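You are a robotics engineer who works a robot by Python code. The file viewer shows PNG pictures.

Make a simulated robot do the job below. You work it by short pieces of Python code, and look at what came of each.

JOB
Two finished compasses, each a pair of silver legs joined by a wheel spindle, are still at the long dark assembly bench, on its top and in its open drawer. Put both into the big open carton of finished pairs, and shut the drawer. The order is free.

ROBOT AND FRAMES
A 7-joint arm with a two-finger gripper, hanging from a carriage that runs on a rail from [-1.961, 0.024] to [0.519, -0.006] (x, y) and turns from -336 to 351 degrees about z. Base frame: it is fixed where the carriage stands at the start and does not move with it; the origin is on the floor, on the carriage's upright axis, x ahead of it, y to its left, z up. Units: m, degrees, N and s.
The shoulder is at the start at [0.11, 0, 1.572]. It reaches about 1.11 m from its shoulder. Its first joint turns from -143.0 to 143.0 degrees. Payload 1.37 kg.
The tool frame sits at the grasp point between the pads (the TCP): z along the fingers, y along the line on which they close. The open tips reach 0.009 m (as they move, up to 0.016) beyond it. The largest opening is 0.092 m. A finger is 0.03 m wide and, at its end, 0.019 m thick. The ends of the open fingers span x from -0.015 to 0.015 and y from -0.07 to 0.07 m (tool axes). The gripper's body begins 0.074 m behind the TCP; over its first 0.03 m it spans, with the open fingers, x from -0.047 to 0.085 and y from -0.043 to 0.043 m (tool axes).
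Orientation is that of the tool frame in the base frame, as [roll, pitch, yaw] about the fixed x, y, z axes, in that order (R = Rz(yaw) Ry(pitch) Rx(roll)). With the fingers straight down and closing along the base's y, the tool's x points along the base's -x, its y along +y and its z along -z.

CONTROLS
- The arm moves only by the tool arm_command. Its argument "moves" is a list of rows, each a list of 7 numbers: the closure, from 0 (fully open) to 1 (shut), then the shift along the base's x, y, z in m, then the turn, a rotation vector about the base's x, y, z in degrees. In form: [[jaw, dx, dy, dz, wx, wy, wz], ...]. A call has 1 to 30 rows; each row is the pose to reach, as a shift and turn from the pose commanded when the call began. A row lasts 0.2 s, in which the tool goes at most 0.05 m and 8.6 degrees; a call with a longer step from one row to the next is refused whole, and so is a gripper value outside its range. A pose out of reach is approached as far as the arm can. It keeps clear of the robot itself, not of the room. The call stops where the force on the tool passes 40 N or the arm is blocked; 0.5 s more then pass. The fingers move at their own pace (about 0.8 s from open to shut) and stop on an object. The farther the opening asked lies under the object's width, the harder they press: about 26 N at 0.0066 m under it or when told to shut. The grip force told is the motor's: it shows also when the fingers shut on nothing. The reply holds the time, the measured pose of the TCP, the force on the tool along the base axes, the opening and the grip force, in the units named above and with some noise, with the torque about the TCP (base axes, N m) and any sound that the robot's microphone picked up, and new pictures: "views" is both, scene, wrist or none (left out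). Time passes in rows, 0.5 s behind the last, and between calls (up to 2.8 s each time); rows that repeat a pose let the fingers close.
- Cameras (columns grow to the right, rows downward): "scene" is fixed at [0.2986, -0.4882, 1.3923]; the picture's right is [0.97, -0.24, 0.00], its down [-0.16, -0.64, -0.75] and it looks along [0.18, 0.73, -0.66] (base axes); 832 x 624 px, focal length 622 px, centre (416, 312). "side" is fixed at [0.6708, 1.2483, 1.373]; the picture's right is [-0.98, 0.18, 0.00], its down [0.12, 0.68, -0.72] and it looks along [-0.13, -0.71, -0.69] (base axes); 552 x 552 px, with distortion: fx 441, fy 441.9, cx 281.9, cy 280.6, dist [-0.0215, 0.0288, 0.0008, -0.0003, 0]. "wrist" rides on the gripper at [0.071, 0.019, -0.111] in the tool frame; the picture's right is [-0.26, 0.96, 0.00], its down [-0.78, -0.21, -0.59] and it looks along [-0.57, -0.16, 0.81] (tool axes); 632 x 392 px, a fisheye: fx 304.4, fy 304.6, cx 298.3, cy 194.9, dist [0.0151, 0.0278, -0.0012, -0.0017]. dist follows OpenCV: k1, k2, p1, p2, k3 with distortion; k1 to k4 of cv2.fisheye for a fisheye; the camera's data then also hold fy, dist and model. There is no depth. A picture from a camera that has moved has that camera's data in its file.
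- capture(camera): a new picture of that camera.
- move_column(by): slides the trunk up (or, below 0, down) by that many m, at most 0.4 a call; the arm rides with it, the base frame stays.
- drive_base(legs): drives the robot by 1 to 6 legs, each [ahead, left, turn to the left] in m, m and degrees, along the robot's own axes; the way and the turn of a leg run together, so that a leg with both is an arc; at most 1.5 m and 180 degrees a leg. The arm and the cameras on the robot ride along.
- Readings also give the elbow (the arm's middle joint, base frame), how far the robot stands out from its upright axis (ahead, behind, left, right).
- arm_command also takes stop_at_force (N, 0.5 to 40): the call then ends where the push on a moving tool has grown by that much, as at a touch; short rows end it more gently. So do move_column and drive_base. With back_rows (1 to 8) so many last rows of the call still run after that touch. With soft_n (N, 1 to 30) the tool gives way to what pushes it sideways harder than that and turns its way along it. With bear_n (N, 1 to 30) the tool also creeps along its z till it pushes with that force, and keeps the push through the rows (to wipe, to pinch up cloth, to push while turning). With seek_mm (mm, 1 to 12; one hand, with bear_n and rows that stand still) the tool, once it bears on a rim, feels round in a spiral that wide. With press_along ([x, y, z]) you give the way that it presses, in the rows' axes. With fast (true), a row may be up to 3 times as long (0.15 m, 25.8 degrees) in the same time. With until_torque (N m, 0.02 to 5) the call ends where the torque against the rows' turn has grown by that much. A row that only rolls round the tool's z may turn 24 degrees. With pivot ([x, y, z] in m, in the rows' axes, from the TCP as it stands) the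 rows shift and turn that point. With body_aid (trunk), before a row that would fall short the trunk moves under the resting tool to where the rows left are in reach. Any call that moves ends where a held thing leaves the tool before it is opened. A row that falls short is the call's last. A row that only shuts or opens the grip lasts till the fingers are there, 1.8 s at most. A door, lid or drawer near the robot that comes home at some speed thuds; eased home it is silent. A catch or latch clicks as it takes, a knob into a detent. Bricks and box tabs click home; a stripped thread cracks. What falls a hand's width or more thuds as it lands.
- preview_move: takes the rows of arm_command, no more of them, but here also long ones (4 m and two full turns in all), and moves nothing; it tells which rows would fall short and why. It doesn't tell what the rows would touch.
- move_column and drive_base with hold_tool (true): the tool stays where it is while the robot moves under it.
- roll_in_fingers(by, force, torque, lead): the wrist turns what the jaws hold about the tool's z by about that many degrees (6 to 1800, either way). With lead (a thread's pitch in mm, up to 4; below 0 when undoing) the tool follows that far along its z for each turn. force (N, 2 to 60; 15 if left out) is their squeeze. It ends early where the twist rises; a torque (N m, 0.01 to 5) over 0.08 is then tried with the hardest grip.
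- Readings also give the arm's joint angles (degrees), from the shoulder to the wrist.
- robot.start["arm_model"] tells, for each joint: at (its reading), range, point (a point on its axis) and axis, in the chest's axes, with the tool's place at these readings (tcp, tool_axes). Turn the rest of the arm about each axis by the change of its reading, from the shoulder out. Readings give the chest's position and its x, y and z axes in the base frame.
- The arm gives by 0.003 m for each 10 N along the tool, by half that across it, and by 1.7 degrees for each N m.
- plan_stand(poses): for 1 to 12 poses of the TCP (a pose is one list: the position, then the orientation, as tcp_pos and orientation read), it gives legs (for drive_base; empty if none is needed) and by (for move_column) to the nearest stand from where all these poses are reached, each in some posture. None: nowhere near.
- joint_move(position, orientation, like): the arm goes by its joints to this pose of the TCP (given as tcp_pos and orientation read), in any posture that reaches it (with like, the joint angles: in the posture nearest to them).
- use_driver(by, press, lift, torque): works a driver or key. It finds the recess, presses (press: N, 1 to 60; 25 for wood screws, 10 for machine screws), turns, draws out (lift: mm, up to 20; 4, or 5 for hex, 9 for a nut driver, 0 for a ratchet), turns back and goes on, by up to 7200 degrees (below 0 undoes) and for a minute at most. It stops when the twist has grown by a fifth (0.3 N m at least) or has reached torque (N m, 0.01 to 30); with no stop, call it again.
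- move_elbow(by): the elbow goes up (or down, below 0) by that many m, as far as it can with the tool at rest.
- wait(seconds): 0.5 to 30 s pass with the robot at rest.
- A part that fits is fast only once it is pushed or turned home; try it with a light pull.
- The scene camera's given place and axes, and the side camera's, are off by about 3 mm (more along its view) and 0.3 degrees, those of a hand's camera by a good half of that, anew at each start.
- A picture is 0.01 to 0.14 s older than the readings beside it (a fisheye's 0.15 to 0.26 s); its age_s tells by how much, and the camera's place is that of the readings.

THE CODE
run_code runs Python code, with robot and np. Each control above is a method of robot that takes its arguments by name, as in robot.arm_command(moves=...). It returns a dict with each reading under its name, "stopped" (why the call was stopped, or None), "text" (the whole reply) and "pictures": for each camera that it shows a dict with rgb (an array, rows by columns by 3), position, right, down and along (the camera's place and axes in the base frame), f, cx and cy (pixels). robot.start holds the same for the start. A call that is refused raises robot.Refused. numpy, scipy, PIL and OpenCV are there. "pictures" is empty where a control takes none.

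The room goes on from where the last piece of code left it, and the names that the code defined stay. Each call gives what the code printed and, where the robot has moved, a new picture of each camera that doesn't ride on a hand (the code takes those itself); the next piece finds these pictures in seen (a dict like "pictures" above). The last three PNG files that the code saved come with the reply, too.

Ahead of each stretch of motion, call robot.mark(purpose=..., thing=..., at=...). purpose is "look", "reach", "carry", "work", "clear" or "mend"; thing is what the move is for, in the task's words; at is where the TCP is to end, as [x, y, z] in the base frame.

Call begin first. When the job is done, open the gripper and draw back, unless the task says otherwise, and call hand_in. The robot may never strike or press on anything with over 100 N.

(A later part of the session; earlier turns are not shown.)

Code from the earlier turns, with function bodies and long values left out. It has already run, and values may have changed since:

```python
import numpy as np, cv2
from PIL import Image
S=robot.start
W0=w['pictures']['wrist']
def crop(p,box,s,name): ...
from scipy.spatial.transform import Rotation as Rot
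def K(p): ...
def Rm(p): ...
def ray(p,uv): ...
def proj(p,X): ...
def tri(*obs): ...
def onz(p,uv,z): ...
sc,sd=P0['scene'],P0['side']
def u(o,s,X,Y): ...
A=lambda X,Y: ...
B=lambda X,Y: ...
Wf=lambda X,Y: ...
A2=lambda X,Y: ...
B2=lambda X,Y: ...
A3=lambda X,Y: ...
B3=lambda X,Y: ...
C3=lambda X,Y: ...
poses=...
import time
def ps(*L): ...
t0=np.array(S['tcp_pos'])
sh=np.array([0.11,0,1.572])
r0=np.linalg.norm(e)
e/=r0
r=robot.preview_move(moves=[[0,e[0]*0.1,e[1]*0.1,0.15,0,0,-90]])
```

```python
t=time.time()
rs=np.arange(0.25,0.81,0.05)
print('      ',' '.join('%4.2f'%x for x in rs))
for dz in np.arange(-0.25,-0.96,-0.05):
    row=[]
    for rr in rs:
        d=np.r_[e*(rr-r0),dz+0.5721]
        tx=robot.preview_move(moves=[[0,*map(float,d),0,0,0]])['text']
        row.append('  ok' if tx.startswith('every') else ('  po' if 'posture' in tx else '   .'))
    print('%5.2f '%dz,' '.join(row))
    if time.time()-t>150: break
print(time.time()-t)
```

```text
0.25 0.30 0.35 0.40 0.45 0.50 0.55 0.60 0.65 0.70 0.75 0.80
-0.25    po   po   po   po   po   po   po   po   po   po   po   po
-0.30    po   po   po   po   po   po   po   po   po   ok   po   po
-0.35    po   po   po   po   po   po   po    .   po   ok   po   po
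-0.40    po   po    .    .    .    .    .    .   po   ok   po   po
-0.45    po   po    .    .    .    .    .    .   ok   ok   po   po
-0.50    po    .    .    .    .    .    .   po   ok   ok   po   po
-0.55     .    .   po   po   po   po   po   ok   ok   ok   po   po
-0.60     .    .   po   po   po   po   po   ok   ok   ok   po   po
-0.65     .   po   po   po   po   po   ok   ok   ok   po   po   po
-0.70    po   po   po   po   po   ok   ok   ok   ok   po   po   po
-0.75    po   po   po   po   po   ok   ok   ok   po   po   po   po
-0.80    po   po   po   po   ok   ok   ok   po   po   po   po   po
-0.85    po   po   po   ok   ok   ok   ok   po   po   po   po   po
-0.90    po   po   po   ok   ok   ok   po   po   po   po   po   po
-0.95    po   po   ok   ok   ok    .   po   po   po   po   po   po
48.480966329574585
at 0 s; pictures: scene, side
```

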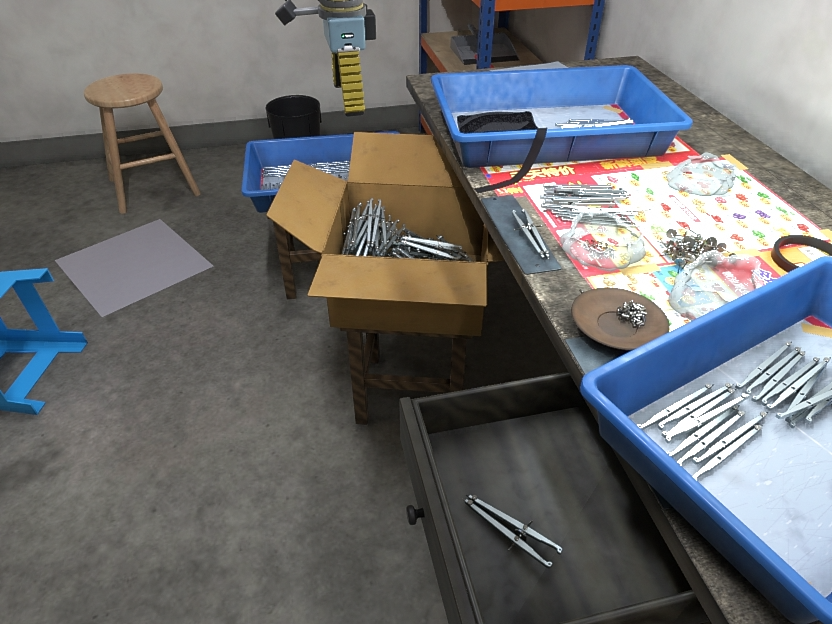

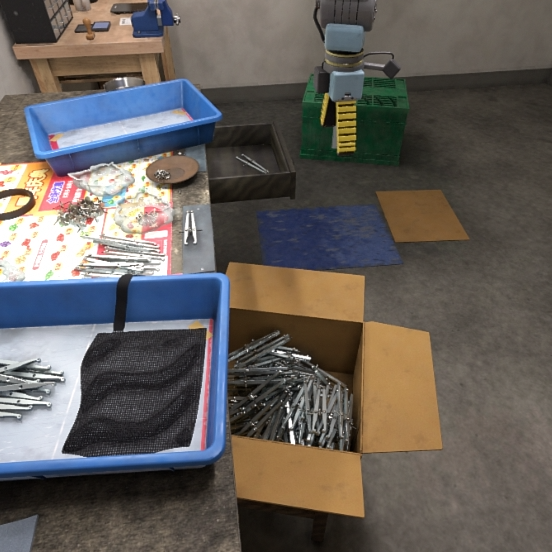

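```python
from scipy.interpolate import CubicSpline, PchipInterpolator
from scipy.spatial.transform import Slerp
def E(*a): return Rot.from_euler('xyz',a,degrees=True)
st={'p':np.array(S['tcp_pos']),'R':E(*S['orientation']),'j':0.0}
def sync(r):
    st['p']=np.array(r['tcp_pos']); st['R']=E(*r['orientation']); st['r']=r
def mkrows(wps,R1=None,j1=None,step=0.04,n=None,rfrac=(0,1),jfrac=(0,1),ease=True):
    P=np.array([st['p']]+[np.array(w,float) for w in wps])
    s=np.r_[0,np.cumsum(np.linalg.norm(np.diff(P,axis=0),axis=1)+1e-9)]
    f=PchipInterpolator(s,P); ss=np.linspace(0,s[-1],400); Q=f(ss)
    L=np.r_[0,np.cumsum(np.linalg.norm(np.diff(Q,axis=0),axis=1))]
    R1=R1 if R1 is not None else st['R']; rv=(R1*st['R'].inv()).as_rotvec(degrees=True)
    j0=st['j']; j1=j0 if j1 is None else j1
    k=1.25 if ease else 1
    if n is None: n=int(np.ceil(max(k*L[-1]/step,k*np.linalg.norm(rv)/8.0/(rfrac[1]-rfrac[0]),1)))
    rows=[]
    for i in range(1,n+1):
        t=i/n
        if ease:
            a=0.2; t=(t*t/(2*a) if t<a else (t-a/2 if t<1-a else 1-a-(1-t)**2/(2*a)))/(1-a)
        p=f(np.interp(t*L[-1],L,ss))
        tr=np.clip((t-rfrac[0])/(rfrac[1]-rfrac[0]),0,1); tj=np.clip((t-jfrac[0])/(jfrac[1]-jfrac[0]),0,1)
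        rows.append([float(x) for x in [j0+(j1-j0)*tj,*(p-st['p']),*(rv*tr)]])
    return rows
def run(rows,**kw):
    r=robot.arm_command(moves=rows,**kw); st['j']=rows[-1][0]
    if r['stopped']: sync(r)
    else:
        st['p']=st['p']+np.array(rows[-1][1:4]); st['R']=Rot.from_rotvec(rows[-1][4:],degrees=True)*st['R']; st['r']=r
    print(r['text']); print('cmd',st['p'],st['R'].as_euler('xyz',degrees=True)); return r
sp=onz(sc,A2(787,436),0.629); ax=np.array([0.4896-0.56515,-0.0386+0.1472]); ax/=np.linalg.norm(ax)
g1=sp[:2]+0.021*ax; yaw1=np.degrees(np.arctan2(ax[1],ax[0])); print(sp,g1,yaw1)
print('tray rim',[onz(sc,q,0.825) for q in [(582,385),(590,372),(832,256),(700,505),(800,612)]])
for zz in [0.72,0.735,0.75,0.765]:
    rows=mkrows([[0.50,0.30,0.83],[0.52,0.11,zz+0.005],[g1[0],g1[1],0.71]],E(180,0,yaw1),0.42,rfrac=(0,0.8),jfrac=(0.3,0.8))
    print(zz,len(rows),robot.preview_move(moves=rows)['text'])
rows=mkrows([[0.50,0.30,0.83],[0.52,0.11,0.74],[g1[0],g1[1],0.71]],E(180,0,yaw1),0.42,rfrac=(0,0.8),jfrac=(0.3,0.8))
for z in [0.63,0.61,0.59,0.74,0.75,0.76,0.78]:
    l=list(rows[-1]); l[3]=float(z-st['p'][2]); print(z,robot.preview_move(moves=rows+[l])['text'])
```

```text
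[ 0.5357 -0.1038  0.629 ] [ 0.5237 -0.0866] 124.82526204558128
tray rim [array([ 0.6176, -0.0361,  0.825 ]), array([ 0.6367, -0.0183,  0.825 ]), array([1.1096, 0.1201, 0.825 ]), array([ 0.6638, -0.217 ,  0.825 ]), array([ 0.6894, -0.3336,  0.825 ])]
0.72 22 every row is in reach
0.735 22 every row is in reach
0.75 22 every row is in reach
0.765 22 every row is in reach
0.63 every row is in reach
0.61 every row is in reach
0.59 would fall short: row 23 (row 23: the arm is stretched; short by 0.008 m and 0.0 degrees; the last pose is in reach with the trunk moved by -0.1 m; with body_aid the robot looks for a place from which the rows are in reach)
0.74 every row is in reach
0.75 every row is in reach
0.76 every row is in reach
0.78 every row is in reach
at 0 s; pictures: scene, side
```

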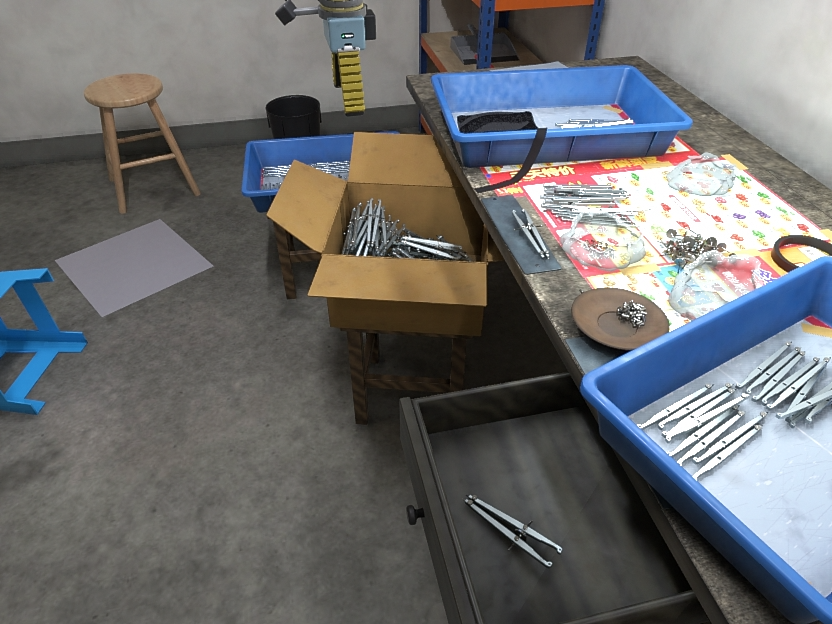

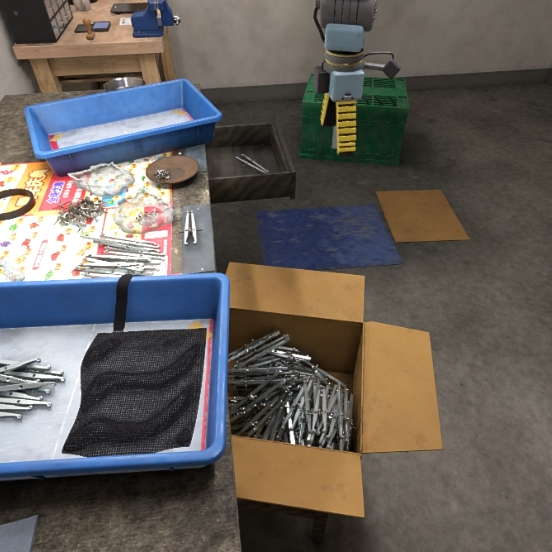

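```python
rows=mkrows([[0.495,0.30,0.83],[0.515,0.11,0.765],[0.521,-0.03,0.735],[g1[0],g1[1],0.68]],E(180,0,yaw1),0.45,rfrac=(0,0.8),jfrac=(0.3,0.8),step=0.042)
pv=robot.preview_move(moves=rows)['text']; print(pv)
assert pv.startswith('every')
robot.mark(purpose='reach',thing='compass in the drawer',at=[float(g1[0]),float(g1[1]),0.632])
r=run(rows,views='both',)
W1=robot.capture(camera='wrist')['pictures']['wrist']
def over(p,pts,name,s=2,box=None):
    box=box or (0,0,p['rgb'].shape[1],p['rgb'].shape[0])
    im=np.array(Image.fromarray(p['rgb']).crop(box).resize(((box[2]-box[0])*s,(box[3]-box[1])*s),Image.BICUBIC))
    if len(pts):
        for q in proj(p,pts): cv2.circle(im,(int((q[0]-box[0])*s),int((q[1]-box[1])*s)),3,(255,0,0),-1)
    Image.fromarray(im).save(name)
pts1=[[0.5547,-0.1544,0.6316],[0.5756,-0.14,0.6318],[0.4855,-0.0422,0.6253],[0.4937,-0.035,0.6241],sp,[*g1,0.627]]
over(W1,pts1,'w.png')
```

```text
every row is in reach
time: 4.7
tcp_pos: [0.5232, -0.085, 0.6792]
orientation: [-179.8, -0.1, 124.8]
ft_force: [-0.7, -0.6, -0.2]
torque: [-0.04, -0.04, 0.03]
grip_width: 0.0513
grip_force: 2.5
joint angles: [61.0, 18.3, -23.3, -10.6, -50.7, -10.9, 80.9]
elbow: [0.4298, -0.1323, 1.1319]
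joints allow a turn about the tool's z of: [110.0, -250.0]
trunk travel left (down, up): [-0.404, 0.177]
robot x, y, heading: [-0.0012, -0.0018, -0.0]
stands out: [0.587, 0.14, 0.11, 0.223]
chest position: [0.0007, 0.0006, 1.4869]
chest axes: [[1.0, 0.0, 0.0], [0.0, 1.0, 0.0001], [0.0, -0.0001, 1.0]]
cmd [ 0.5237 -0.0866  0.68  ] [180.       0.     124.8253]
at 5 s; pictures: scene, side, w.png
```

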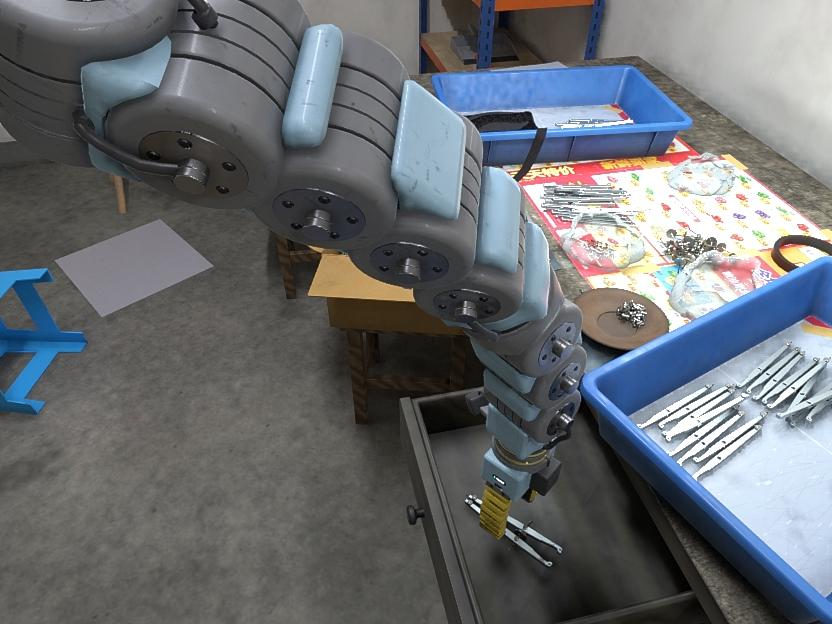

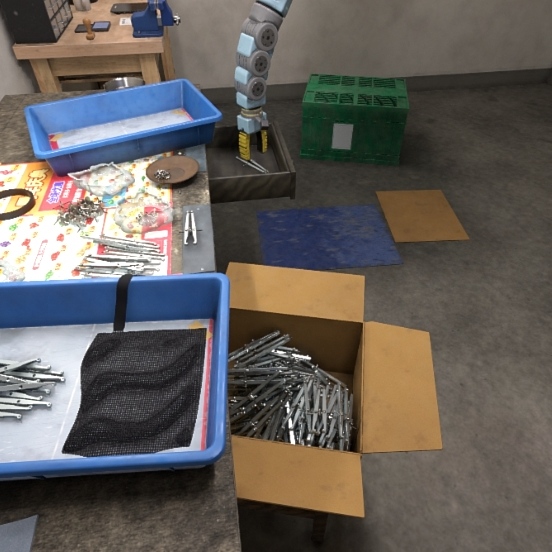

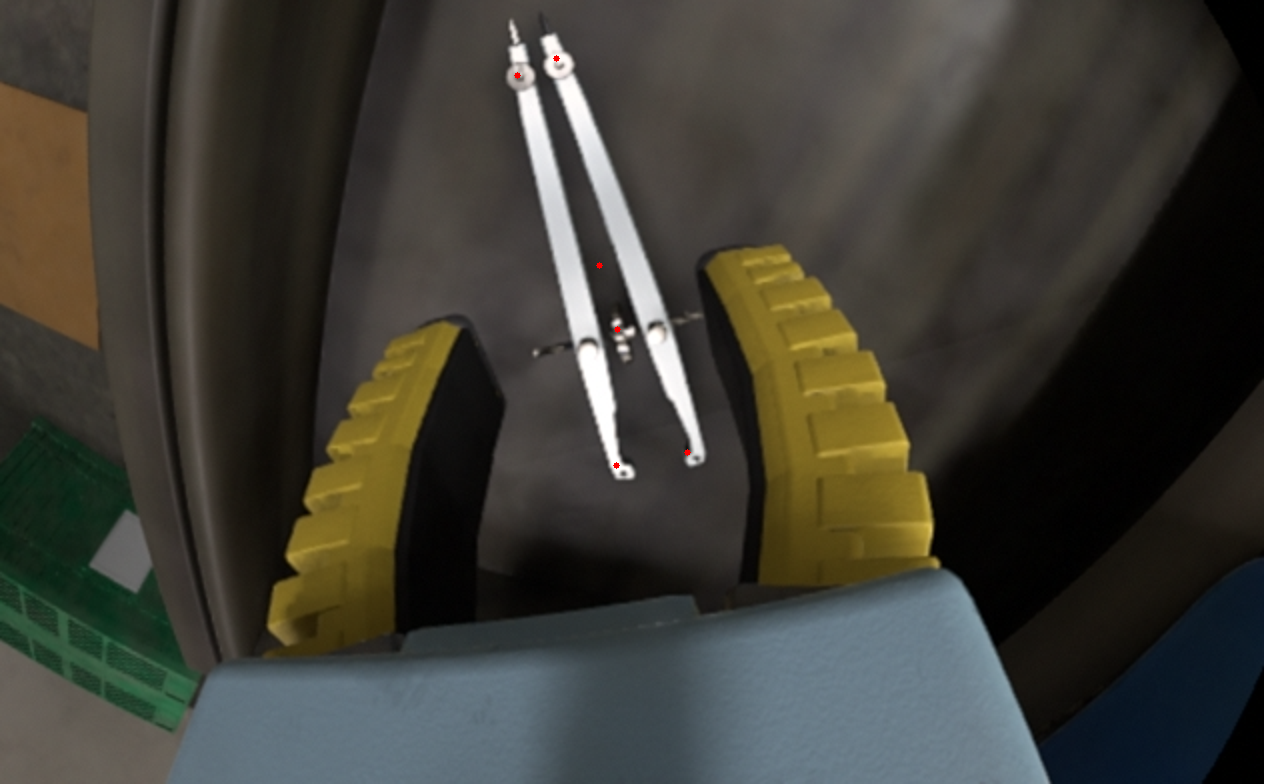

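```python
def toolpt(p,rr,uv,x=0.015):
    o,d=ray(p,uv); R=E(*rr['orientation']).as_matrix(); o=R.T@(o-np.array(rr['tcp_pos'])); d=R.T@d
    return o+d*(x-o[0])/d[0]
r1=r
print('cam in tool',E(*r['orientation']).inv().apply(W1['position']-np.array(r['tcp_pos'])))
print('open')
for q in [(352,364),(335,364),(385,628),(835,245),(850,238),(787,578)]: print(q,toolpt(W0,S,Wf(*q)))
print('0.051')
for q in [(468,320),(460,328),(445,320),(412,448),(396,550),(395,632),(698,265),(707,268),(720,252),(754,375),(765,485),(758,582)]: print(q,toolpt(W1,r,Wf(*q)))
print('far edge',toolpt(W1,r,Wf(505,400),-0.015))
for n,a,b,c in [('eye1',(955,625),(382,403),(624,471)),('eye2',(1018,540),(331,425),(696,458)),('tip1',(481,253),(604,548),(520,76)),('tip2',(506,222),(586,563),(559,65))]:
    print(n,*tri((sc,A2(*a)),(W1,Wf(*c))),*tri((sc,A2(*a)),(sd,B2(*b)),(W1,Wf(*c))))
for n,a,c in [('piv1',(760,469),(588,348)),('piv2',(813,402),(657,332)),('sp1',(712,539),(533,354)),('sp2',(853,367),(702,316))]:
    print(n,*tri((sc,A2(*a)),(W1,Wf(*c))))
over(W1,[], 'w.png',5,(190,100,410,260))
```

```text
cam in tool [ 0.0688  0.0181 -0.1098]
open
(352, 364) [ 0.015  -0.0524 -0.0022]
(335, 364) [ 0.015  -0.0582  0.0001]
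(385, 628) [ 0.015  -0.0221 -0.0724]
(835, 245) [ 0.015   0.0541 -0.0012]
(850, 238) [0.015  0.0581 0.0006]
(787, 578) [ 0.015   0.0256 -0.0734]
0.051
(468, 320) [ 0.015  -0.0252  0.0031]
(460, 328) [ 0.015  -0.0265  0.0003]
(445, 320) [ 0.015  -0.0314  0.0062]
(412, 448) [ 0.015  -0.0277 -0.0377]
(396, 550) [ 0.015  -0.0247 -0.0596]
(395, 632) [ 0.015  -0.0214 -0.073 ]
(698, 265) [0.015  0.0247 0.0024]
(707, 268) [0.015  0.0262 0.0002]
(720, 252) [0.015  0.03   0.0062]
(754, 375) [ 0.015   0.0274 -0.0378]
(765, 485) [ 0.015   0.0242 -0.0597]
(758, 582) [ 0.015   0.0208 -0.0731]
far edge [-0.015  -0.0291  0.0144]
eye1 [ 0.5556 -0.1545  0.6327] [0.0019, 0.0019] [ 0.5556 -0.1544  0.6322] [0.0018, 0.0004, 0.0021]
eye2 [ 0.5763 -0.1399  0.6333] [0.0022, 0.0022] [ 0.5765 -0.1398  0.6327] [0.0022, 0.0004, 0.0023]
tip1 [ 0.4854 -0.042   0.6247] [0.0008, 0.0008] [ 0.4857 -0.0422  0.6253] [0.0012, 0.0009, 0.0004]
tip2 [ 0.4937 -0.036   0.6251] [0.0012, 0.0012] [ 0.494  -0.0357  0.6241] [0.0013, 0.0004, 0.0011]
piv1 [ 0.5277 -0.1112  0.6319] [0.0014, 0.0014]
piv2 [ 0.545  -0.0988  0.632 ] [0.0016, 0.0016]
sp1 [ 0.5131 -0.1219  0.6272] [0.0012, 0.0012]
sp2 [ 0.5575 -0.091   0.6282] [0.001, 0.001]
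at 5 s; pictures: w.png
```

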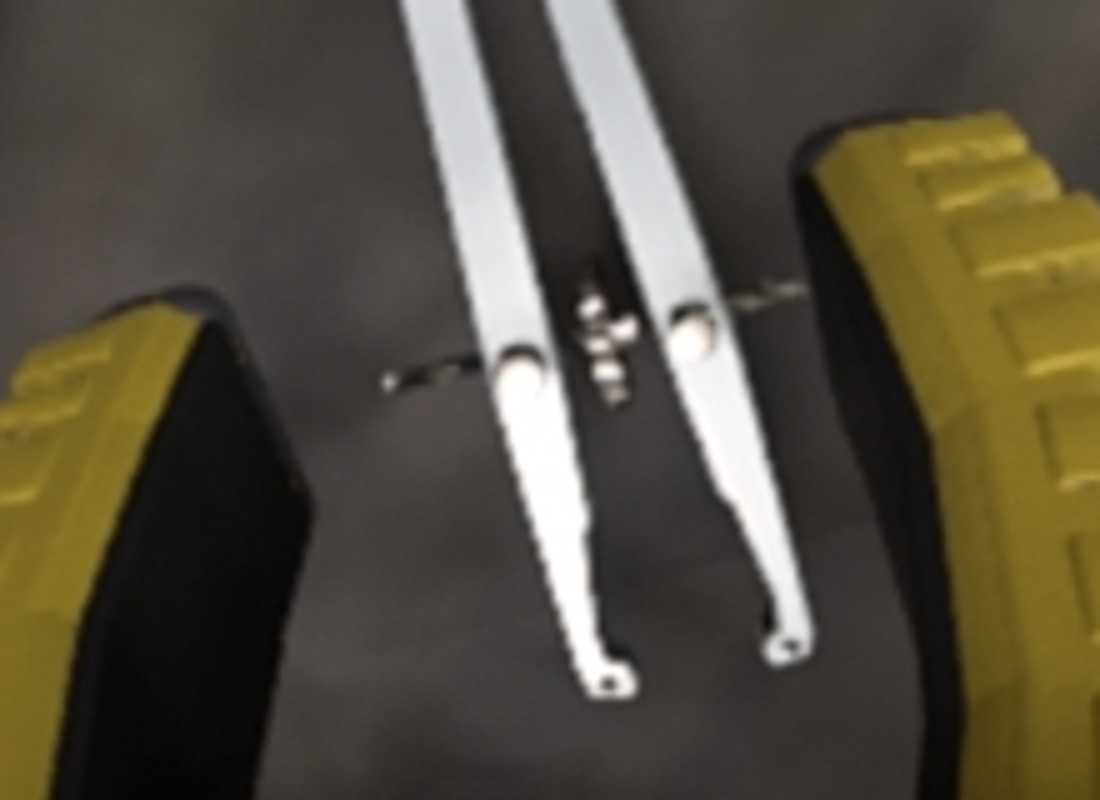

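```python
tg=st['p']+[0.0008,-0.0025,0]; tg[2]=0.6315
rows=mkrows([tg],step=0.012)
r=run(rows,stop_at_force=4)
W2=robot.capture(camera='wrist')['pictures']['wrist']; over(W2,pts1,'w.png')
c=robot.capture(camera='scene')['pictures']['scene']; over(c,[],'a.png',6,(440,460,590,600))
```

```text
time: 7.3
tcp_pos: [0.5255, -0.0881, 0.6361]
orientation: [-179.9, -0.3, 124.6]
ft_force: [-0.1, -0.7, 2.7]
torque: [0.01, -0.06, -0.01]
grip_width: 0.0513
grip_force: 2.1
joint angles: [55.8, 14.1, -18.4, -5.1, -45.6, -12.7, 65.2]
elbow: [0.4045, -0.1097, 1.0804]
joints allow a turn about the tool's z of: [130.0, -240.0]
trunk travel left (down, up): [-0.405, 0.176]
robot x, y, heading: [-0.0012, -0.0018, -0.0]
stands out: [0.582, 0.14, 0.11, 0.192]
chest position: [0.0007, 0.0004, 1.4868]
chest axes: [[1.0, 0.0, 0.0], [0.0, 1.0, -0.0001], [0.0, 0.0001, 1.0]]
stopped in row 6: the force on the tool changed by as much as was asked; the commanded pose now lies on the row's line, as far along as the tool got
cmd [ 0.5255 -0.0881  0.6361] [-179.9   -0.3  124.6]
at 7 s; pictures: scene, side, w.png, a.png
```

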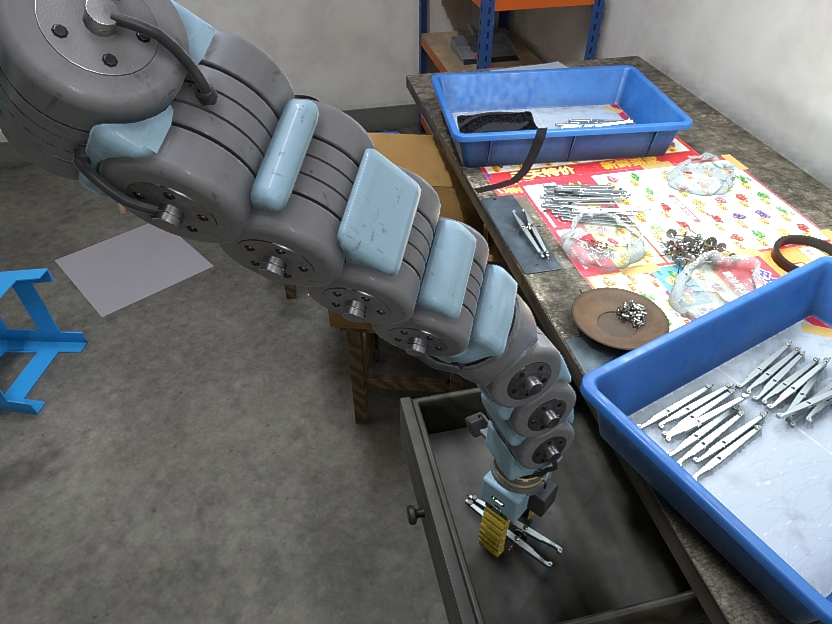

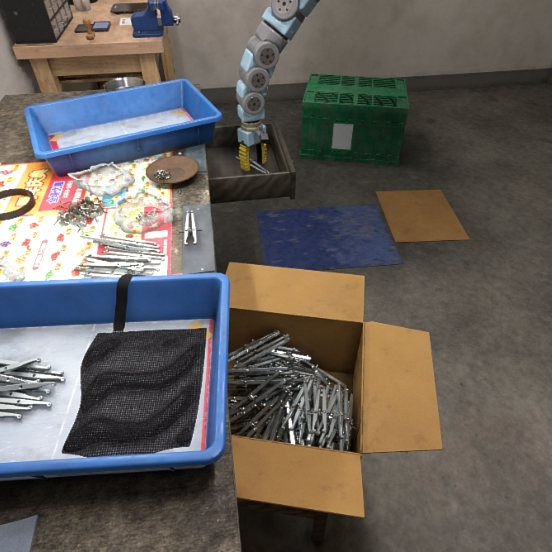

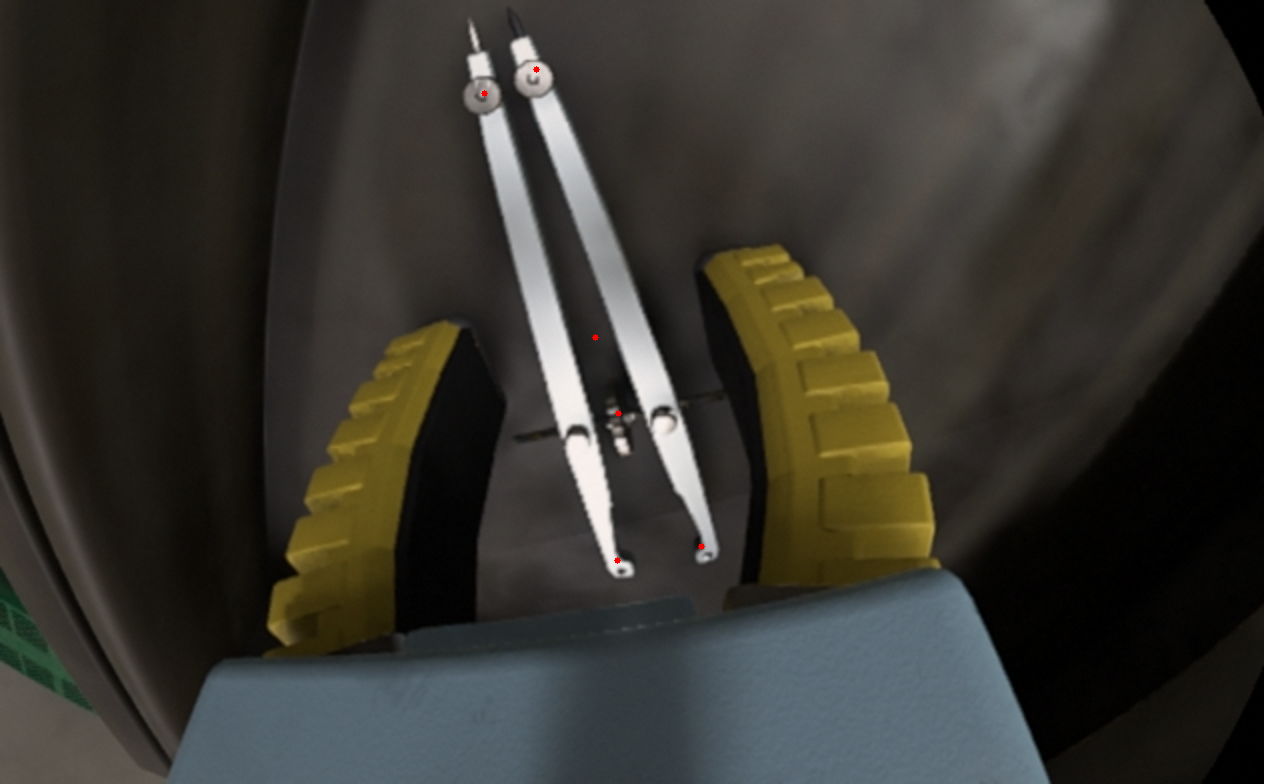

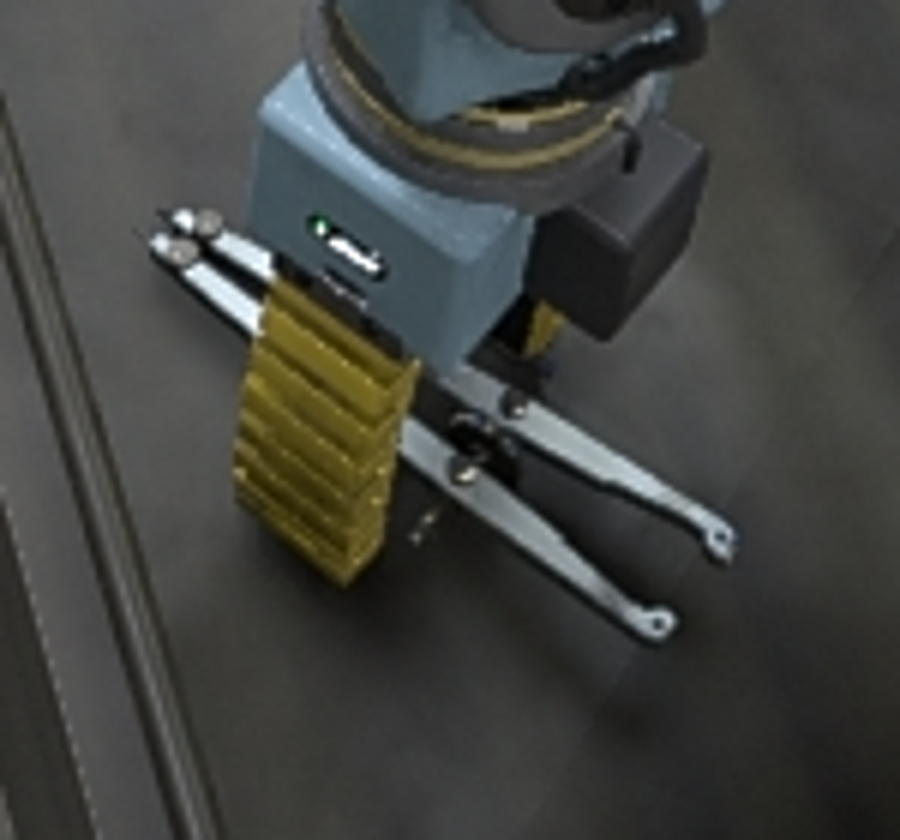

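```python
r=run([[0.6,0,0,0.0003,0,0,0],[0.82,0,0,0.0003,0,0,0]])
W3=robot.capture(camera='wrist')['pictures']['wrist']; over(W3,pts1,'w.png')
c=robot.capture(camera='scene')['pictures']['scene']; over(c,[],'a.png',6,(440,460,590,600))
```

```text
time: 8.5
tcp_pos: [0.5254, -0.0882, 0.6381]
orientation: [180.0, -0.2, 124.6]
ft_force: [0.9, -0.5, 3.1]
torque: [-0.01, -0.01, 0.0]
grip_width: 0.0222
grip_force: 19.2
joint angles: [56.0, 14.3, -18.5, -5.4, -46.2, -12.6, 66.2]
elbow: [0.4082, -0.1151, 1.0823]
joints allow a turn about the tool's z of: [130.0, -240.0]
trunk travel left (down, up): [-0.405, 0.176]
robot x, y, heading: [-0.0012, -0.0018, -0.0]
stands out: [0.584, 0.14, 0.11, 0.193]
chest position: [0.001, 0.0005, 1.4869]
chest axes: [[1.0, 0.0, 0.0004], [0.0, 1.0, 0.0], [-0.0004, 0.0, 1.0]]
cmd [ 0.5255 -0.0881  0.6364] [-179.9   -0.3  124.6]
at 8 s; pictures: scene, side, w.png, a.png
```

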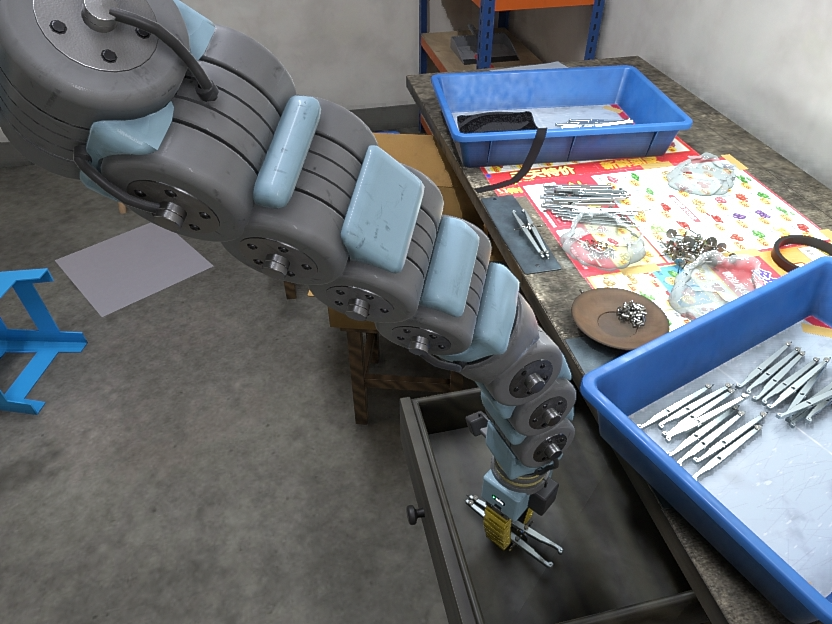

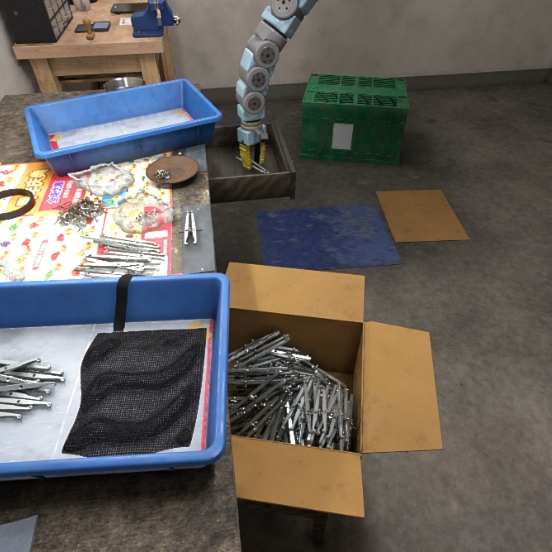

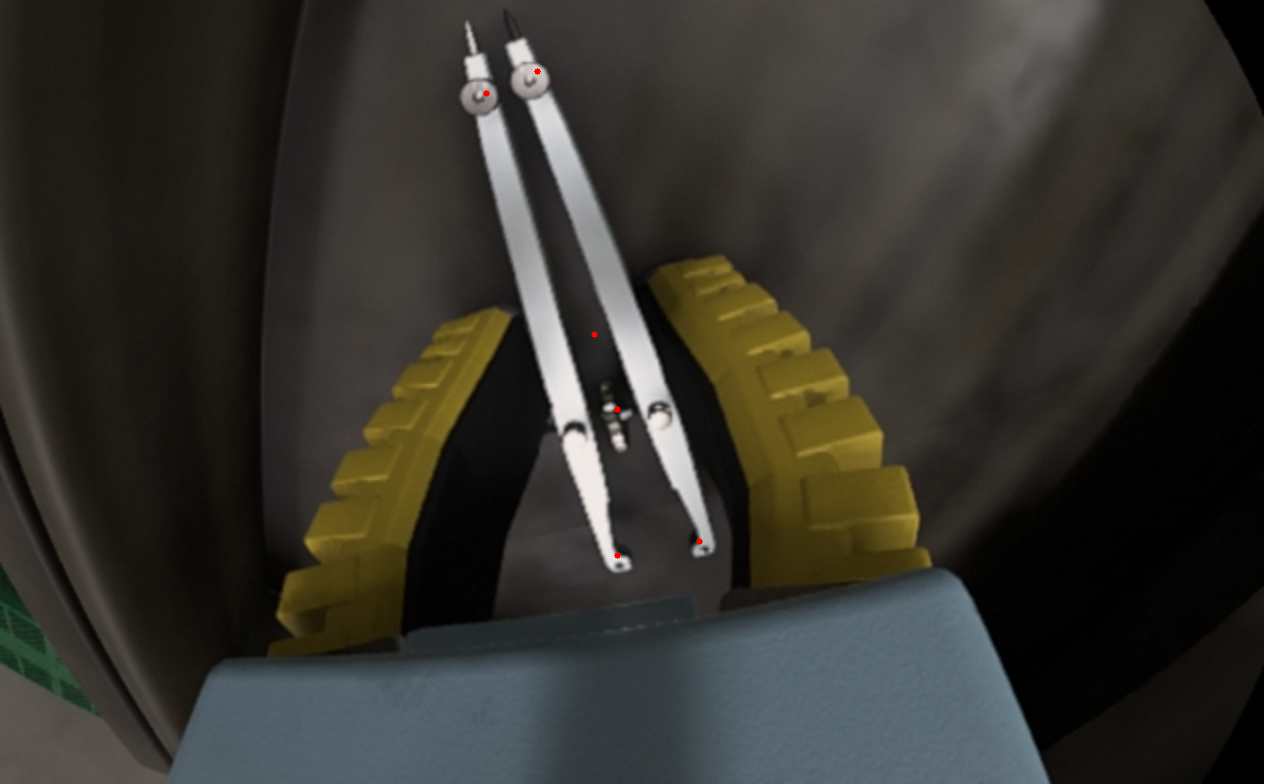

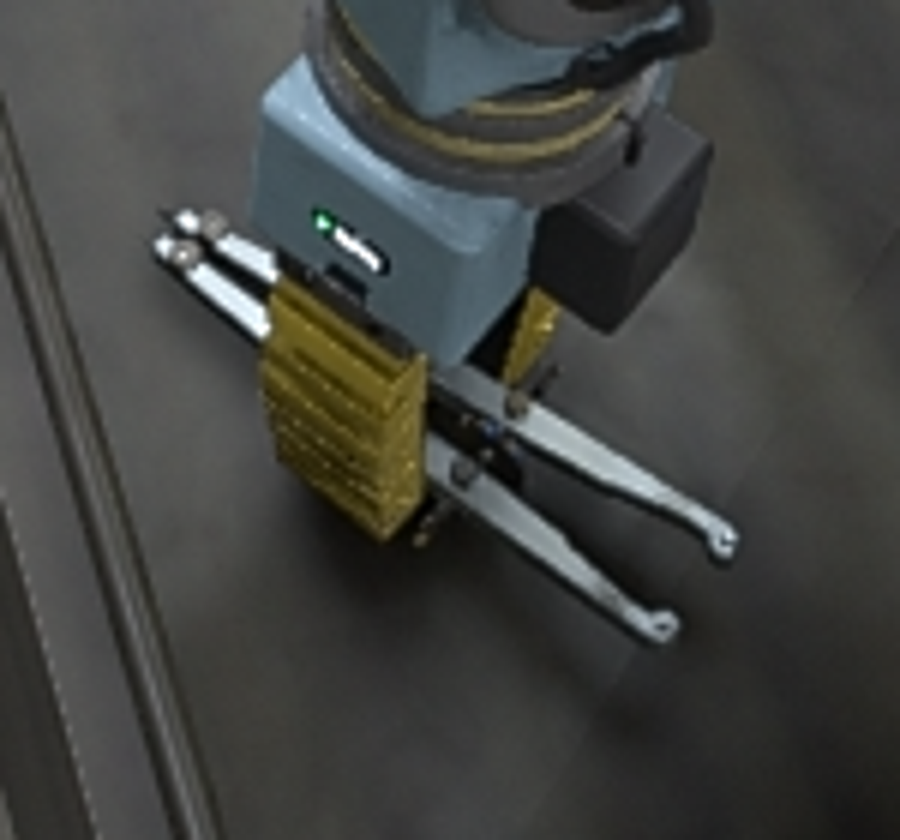

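```python
rows=mkrows([[0.525,-0.087,0.69],[0.503,-0.03,0.77]],j1=0.87,step=0.03)
pv=robot.preview_move(moves=rows)['text']; print(pv)
assert pv.startswith('every')
robot.mark(purpose='carry',thing='compass from the drawer to the carton',at=[0.53,0.68,0.56])
r=run(rows)
W4=robot.capture(camera='wrist')['pictures']['wrist']; over(W4,[],'w.png')
```

```text
would fall short: row 6, 7 (row 6: joint 3, 4 at its end (1 is at the shoulder); short by 0.01 m and 0.0 degrees; another posture of the arm reaches the last pose; with body_aid the robot looks for a place from which the rows are in reach)
Traceback (most recent call last):
  File "code14", line 4, in <module>
    assert pv.startswith('every')
           ~~~~~~~~~~~~~^^^^^^^^^
AssertionError
at 8 s; pictures: scene, side
```

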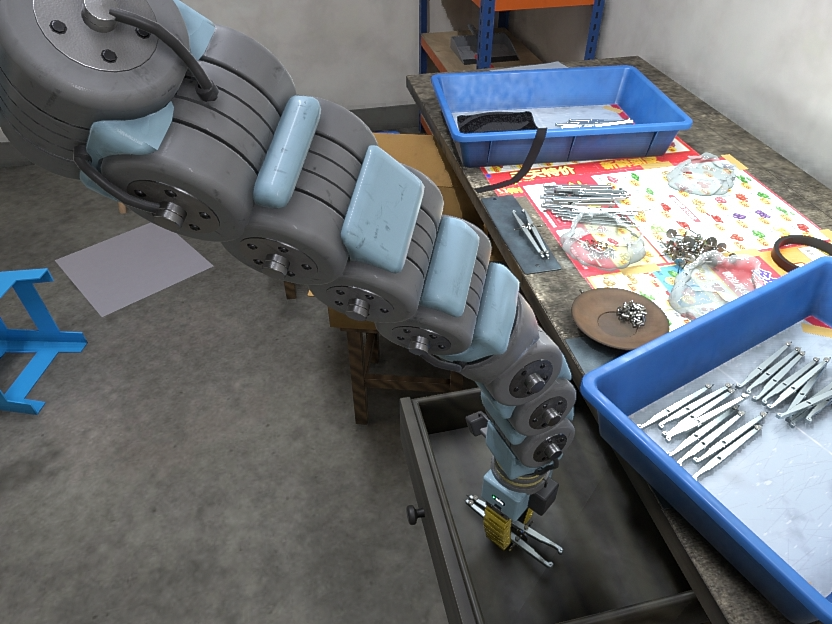

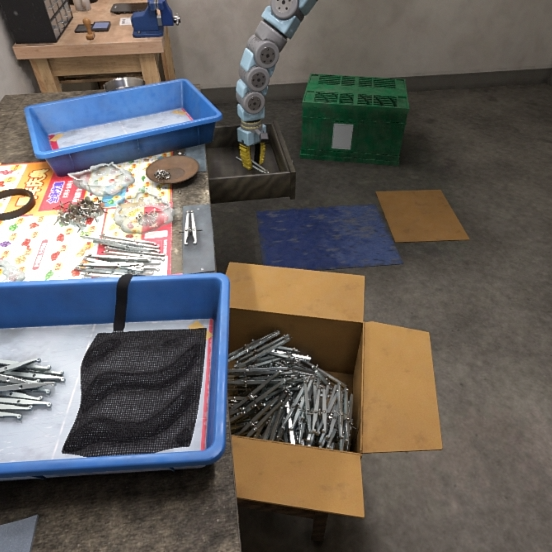

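```python
rows=mkrows([[0.525,-0.085,0.69],[0.516,0.0,0.755]],j1=0.87,step=0.03)
pv=robot.preview_move(moves=rows)['text']; print(pv)
assert pv.startswith('every')
robot.mark(purpose='carry',thing='compass from the drawer to the carton',at=[0.53,0.68,0.56])
r=run(rows)
W4=robot.capture(camera='wrist')['pictures']['wrist']; over(W4,[],'w.png')
```

```text
every row is in reach
time: 10.2
tcp_pos: [0.516, -0.0027, 0.7556]
orientation: [-179.8, 0.3, 124.8]
ft_force: [0.9, 0.0, 0.2]
torque: [-0.01, 0.02, 0.0]
grip_width: 0.0178
grip_force: 28.3
joint angles: [61.8, 23.2, -36.0, -15.5, -44.2, -9.7, 104.7]
elbow: [0.4527, -0.0737, 1.2167]
joints allow a turn about the tool's z of: [70.0, -270.0]
trunk travel left (down, up): [-0.405, 0.176]
robot x, y, heading: [-0.0012, -0.0018, -0.0]
stands out: [0.579, 0.14, 0.11, 0.233]
chest position: [-0.0013, -0.0001, 1.4882]
chest axes: [[1.0, -0.0001, 0.0], [0.0001, 1.0, 0.0001], [0.0, -0.0001, 1.0]]
cmd [0.516 0.    0.755] [-179.9   -0.3  124.6]
at 10 s; pictures: scene, side, w.png
```

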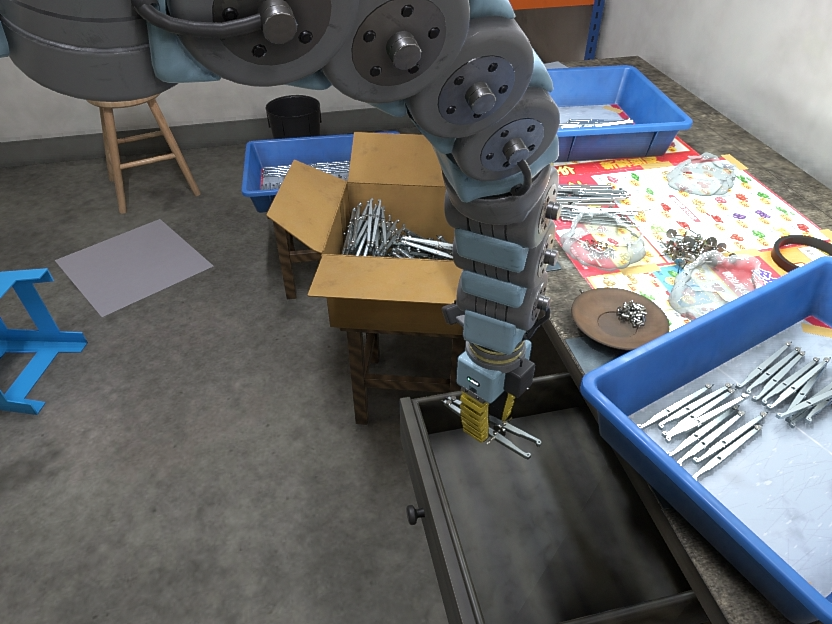

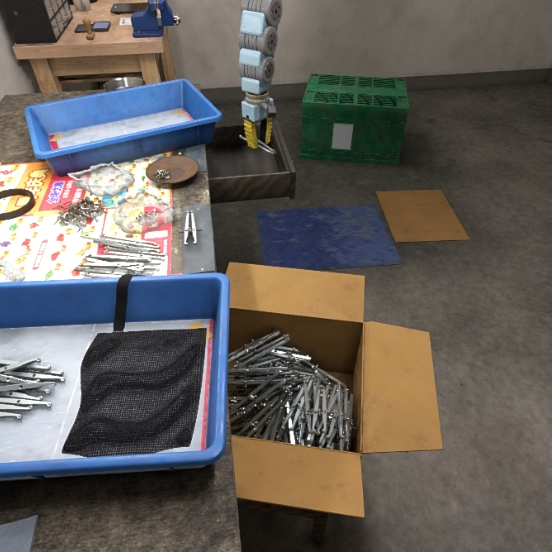

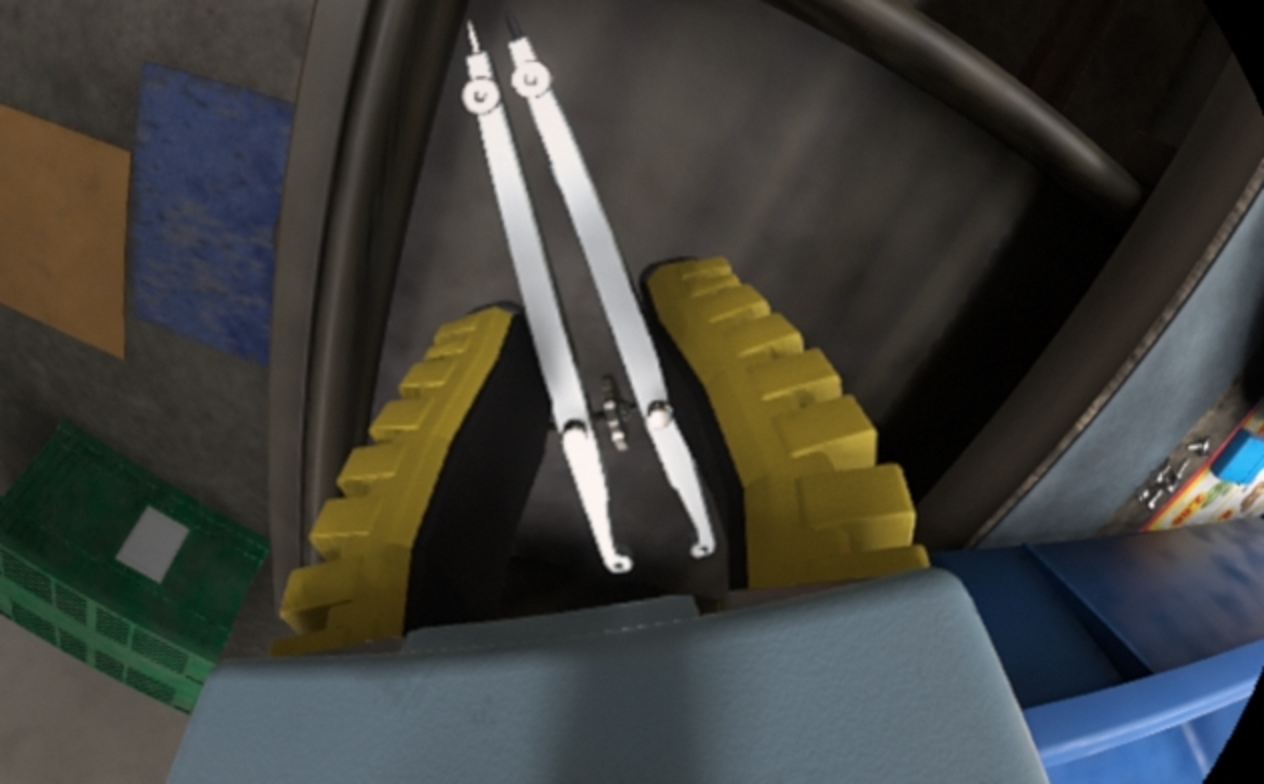

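```python
def leg(d,turn,heading):
    v=np.array([1,-0.0121])*d
    a=np.radians(heading+turn/2); k=np.sinc(np.radians(turn)/2/np.pi)
    return [float((np.cos(a)*v[0]+np.sin(a)*v[1])/k),float((-np.sin(a)*v[0]+np.cos(a)*v[1])/k),float(turn)]
L=leg(0.19,56,0); print(L)
r=robot.drive_base(legs=[L]); print(r['text']); sync(r)
W5=robot.capture(camera='wrist')['pictures']['wrist']; over(W5,[],'w.png')
```

```text
[0.17350480053024922, -0.0949645186830021, 56.0]
time: 13.2
tcp_pos: [0.4785, 0.4249, 0.7564]
orientation: [-179.8, 0.3, -178.9]
ft_force: [0.8, 0.2, -0.3]
torque: [-0.01, 0.01, 0.0]
grip_width: 0.0178
grip_force: 28.4
joint angles: [62.0, 23.2, -36.2, -15.5, -44.1, -9.6, 104.7]
elbow: [0.5035, 0.3346, 1.2124]
trunk travel left (down, up): [-0.405, 0.176]
robot x, y, heading: [0.1919, -0.0035, 56.1]
stands out: [0.579, 0.14, 0.11, 0.233]
chest position: [0.1927, -0.0019, 1.4876]
chest axes: [[0.5557, 0.8314, -0.0001], [-0.8314, 0.5557, 0.0], [0.0001, 0.0001, 1.0]]
at 13 s; pictures: scene, side, w.png
```

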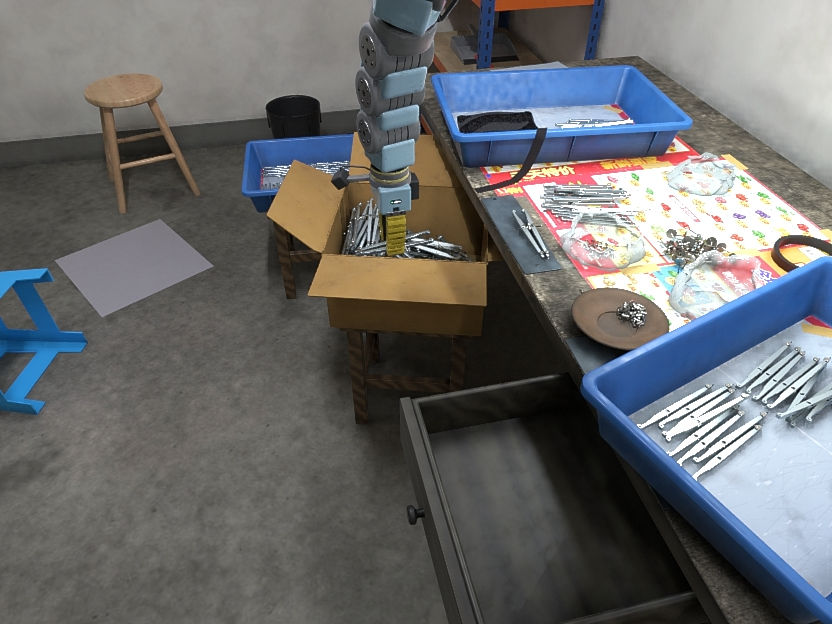

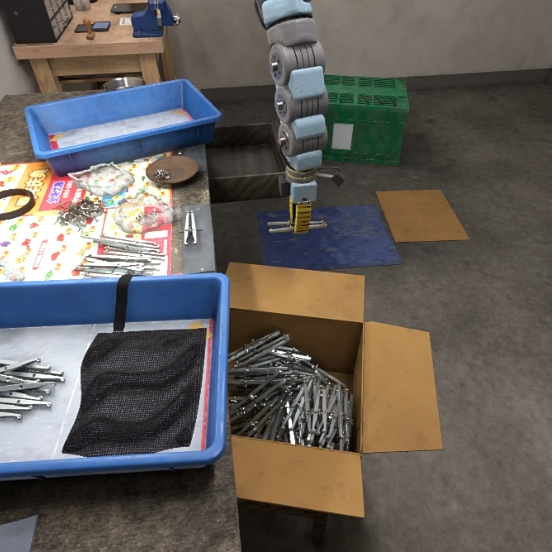

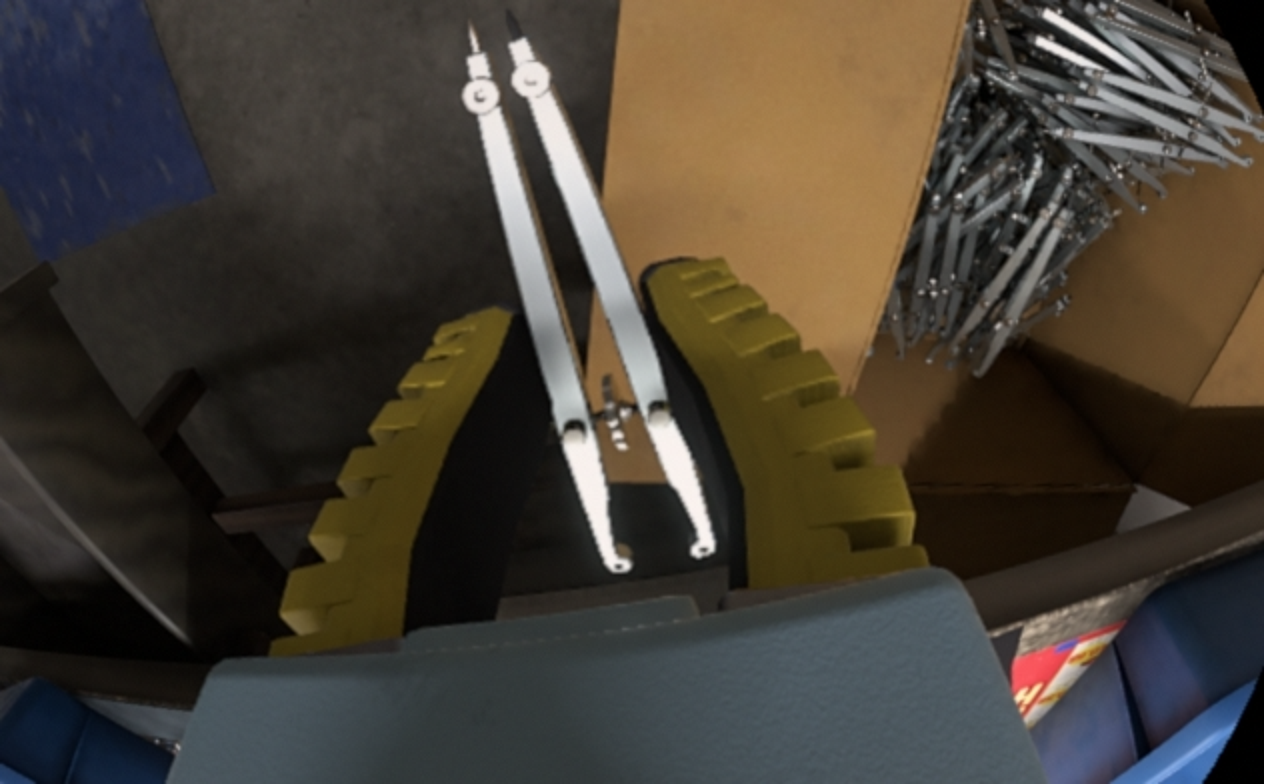

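```python
print('far tray corner',tri((sc,(452,136)),(sd,(228,277))), onz(sd,(229,290),0.825), onz(sd,(224,450),0.825))
print('bench edge',onz(sd,(215,265),0.74), onz(sd,(237,520),0.74))
from scipy.ndimage import map_coordinates, gaussian_filter
xs=np.arange(0.35,0.82,0.002); ys=np.arange(0.5,0.94,0.002)
XX,YY=np.meshgrid(xs,ys)
def ortho(p,z):
    uv=proj(p,np.c_[XX.ravel(),YY.ravel(),np.full(XX.size,z)])
    g=p['rgb'].astype(float)
    return np.stack([map_coordinates(g[...,k],[uv[:,1]-0.5,uv[:,0]-0.5],order=1).reshape(XX.shape) for k in range(3)],-1)
rowsI=[]
for z in [0.49,0.52,0.55]:
    rowsI.append(np.hstack([ortho(p,z)[::-1] for p in (W0,W5,sd)]))
Image.fromarray(np.vstack(rowsI).astype(np.uint8)).resize((len(xs)*6,len(ys)*6),Image.BICUBIC).save('a.png')
for tgt in [[0.54,0.67,0.90],[0.54,0.67,0.93],[0.545,0.69,0.94],[0.545,0.70,0.95]]:
    rows=mkrows([[0.51,0.56,0.82],tgt],E(180,0,165),step=0.04)
    print(tgt,robot.preview_move(moves=rows)['text'])
```

```text
far tray corner (array([0.659 , 0.6619, 0.8254]), [0.0045, 0.0045]) [0.6646 0.6931 0.825 ] [0.698  0.9815 0.825 ]
bench edge [0.6862 0.5257 0.74  ] [0.6934 1.0391 0.74  ]
[0.54, 0.67, 0.9] every row is in reach
[0.54, 0.67, 0.93] every row is in reach
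[0.545, 0.69, 0.94] every row is in reach
[0.545, 0.7, 0.95] every row is in reach
at 13 s; pictures: scene, side, a.png
```

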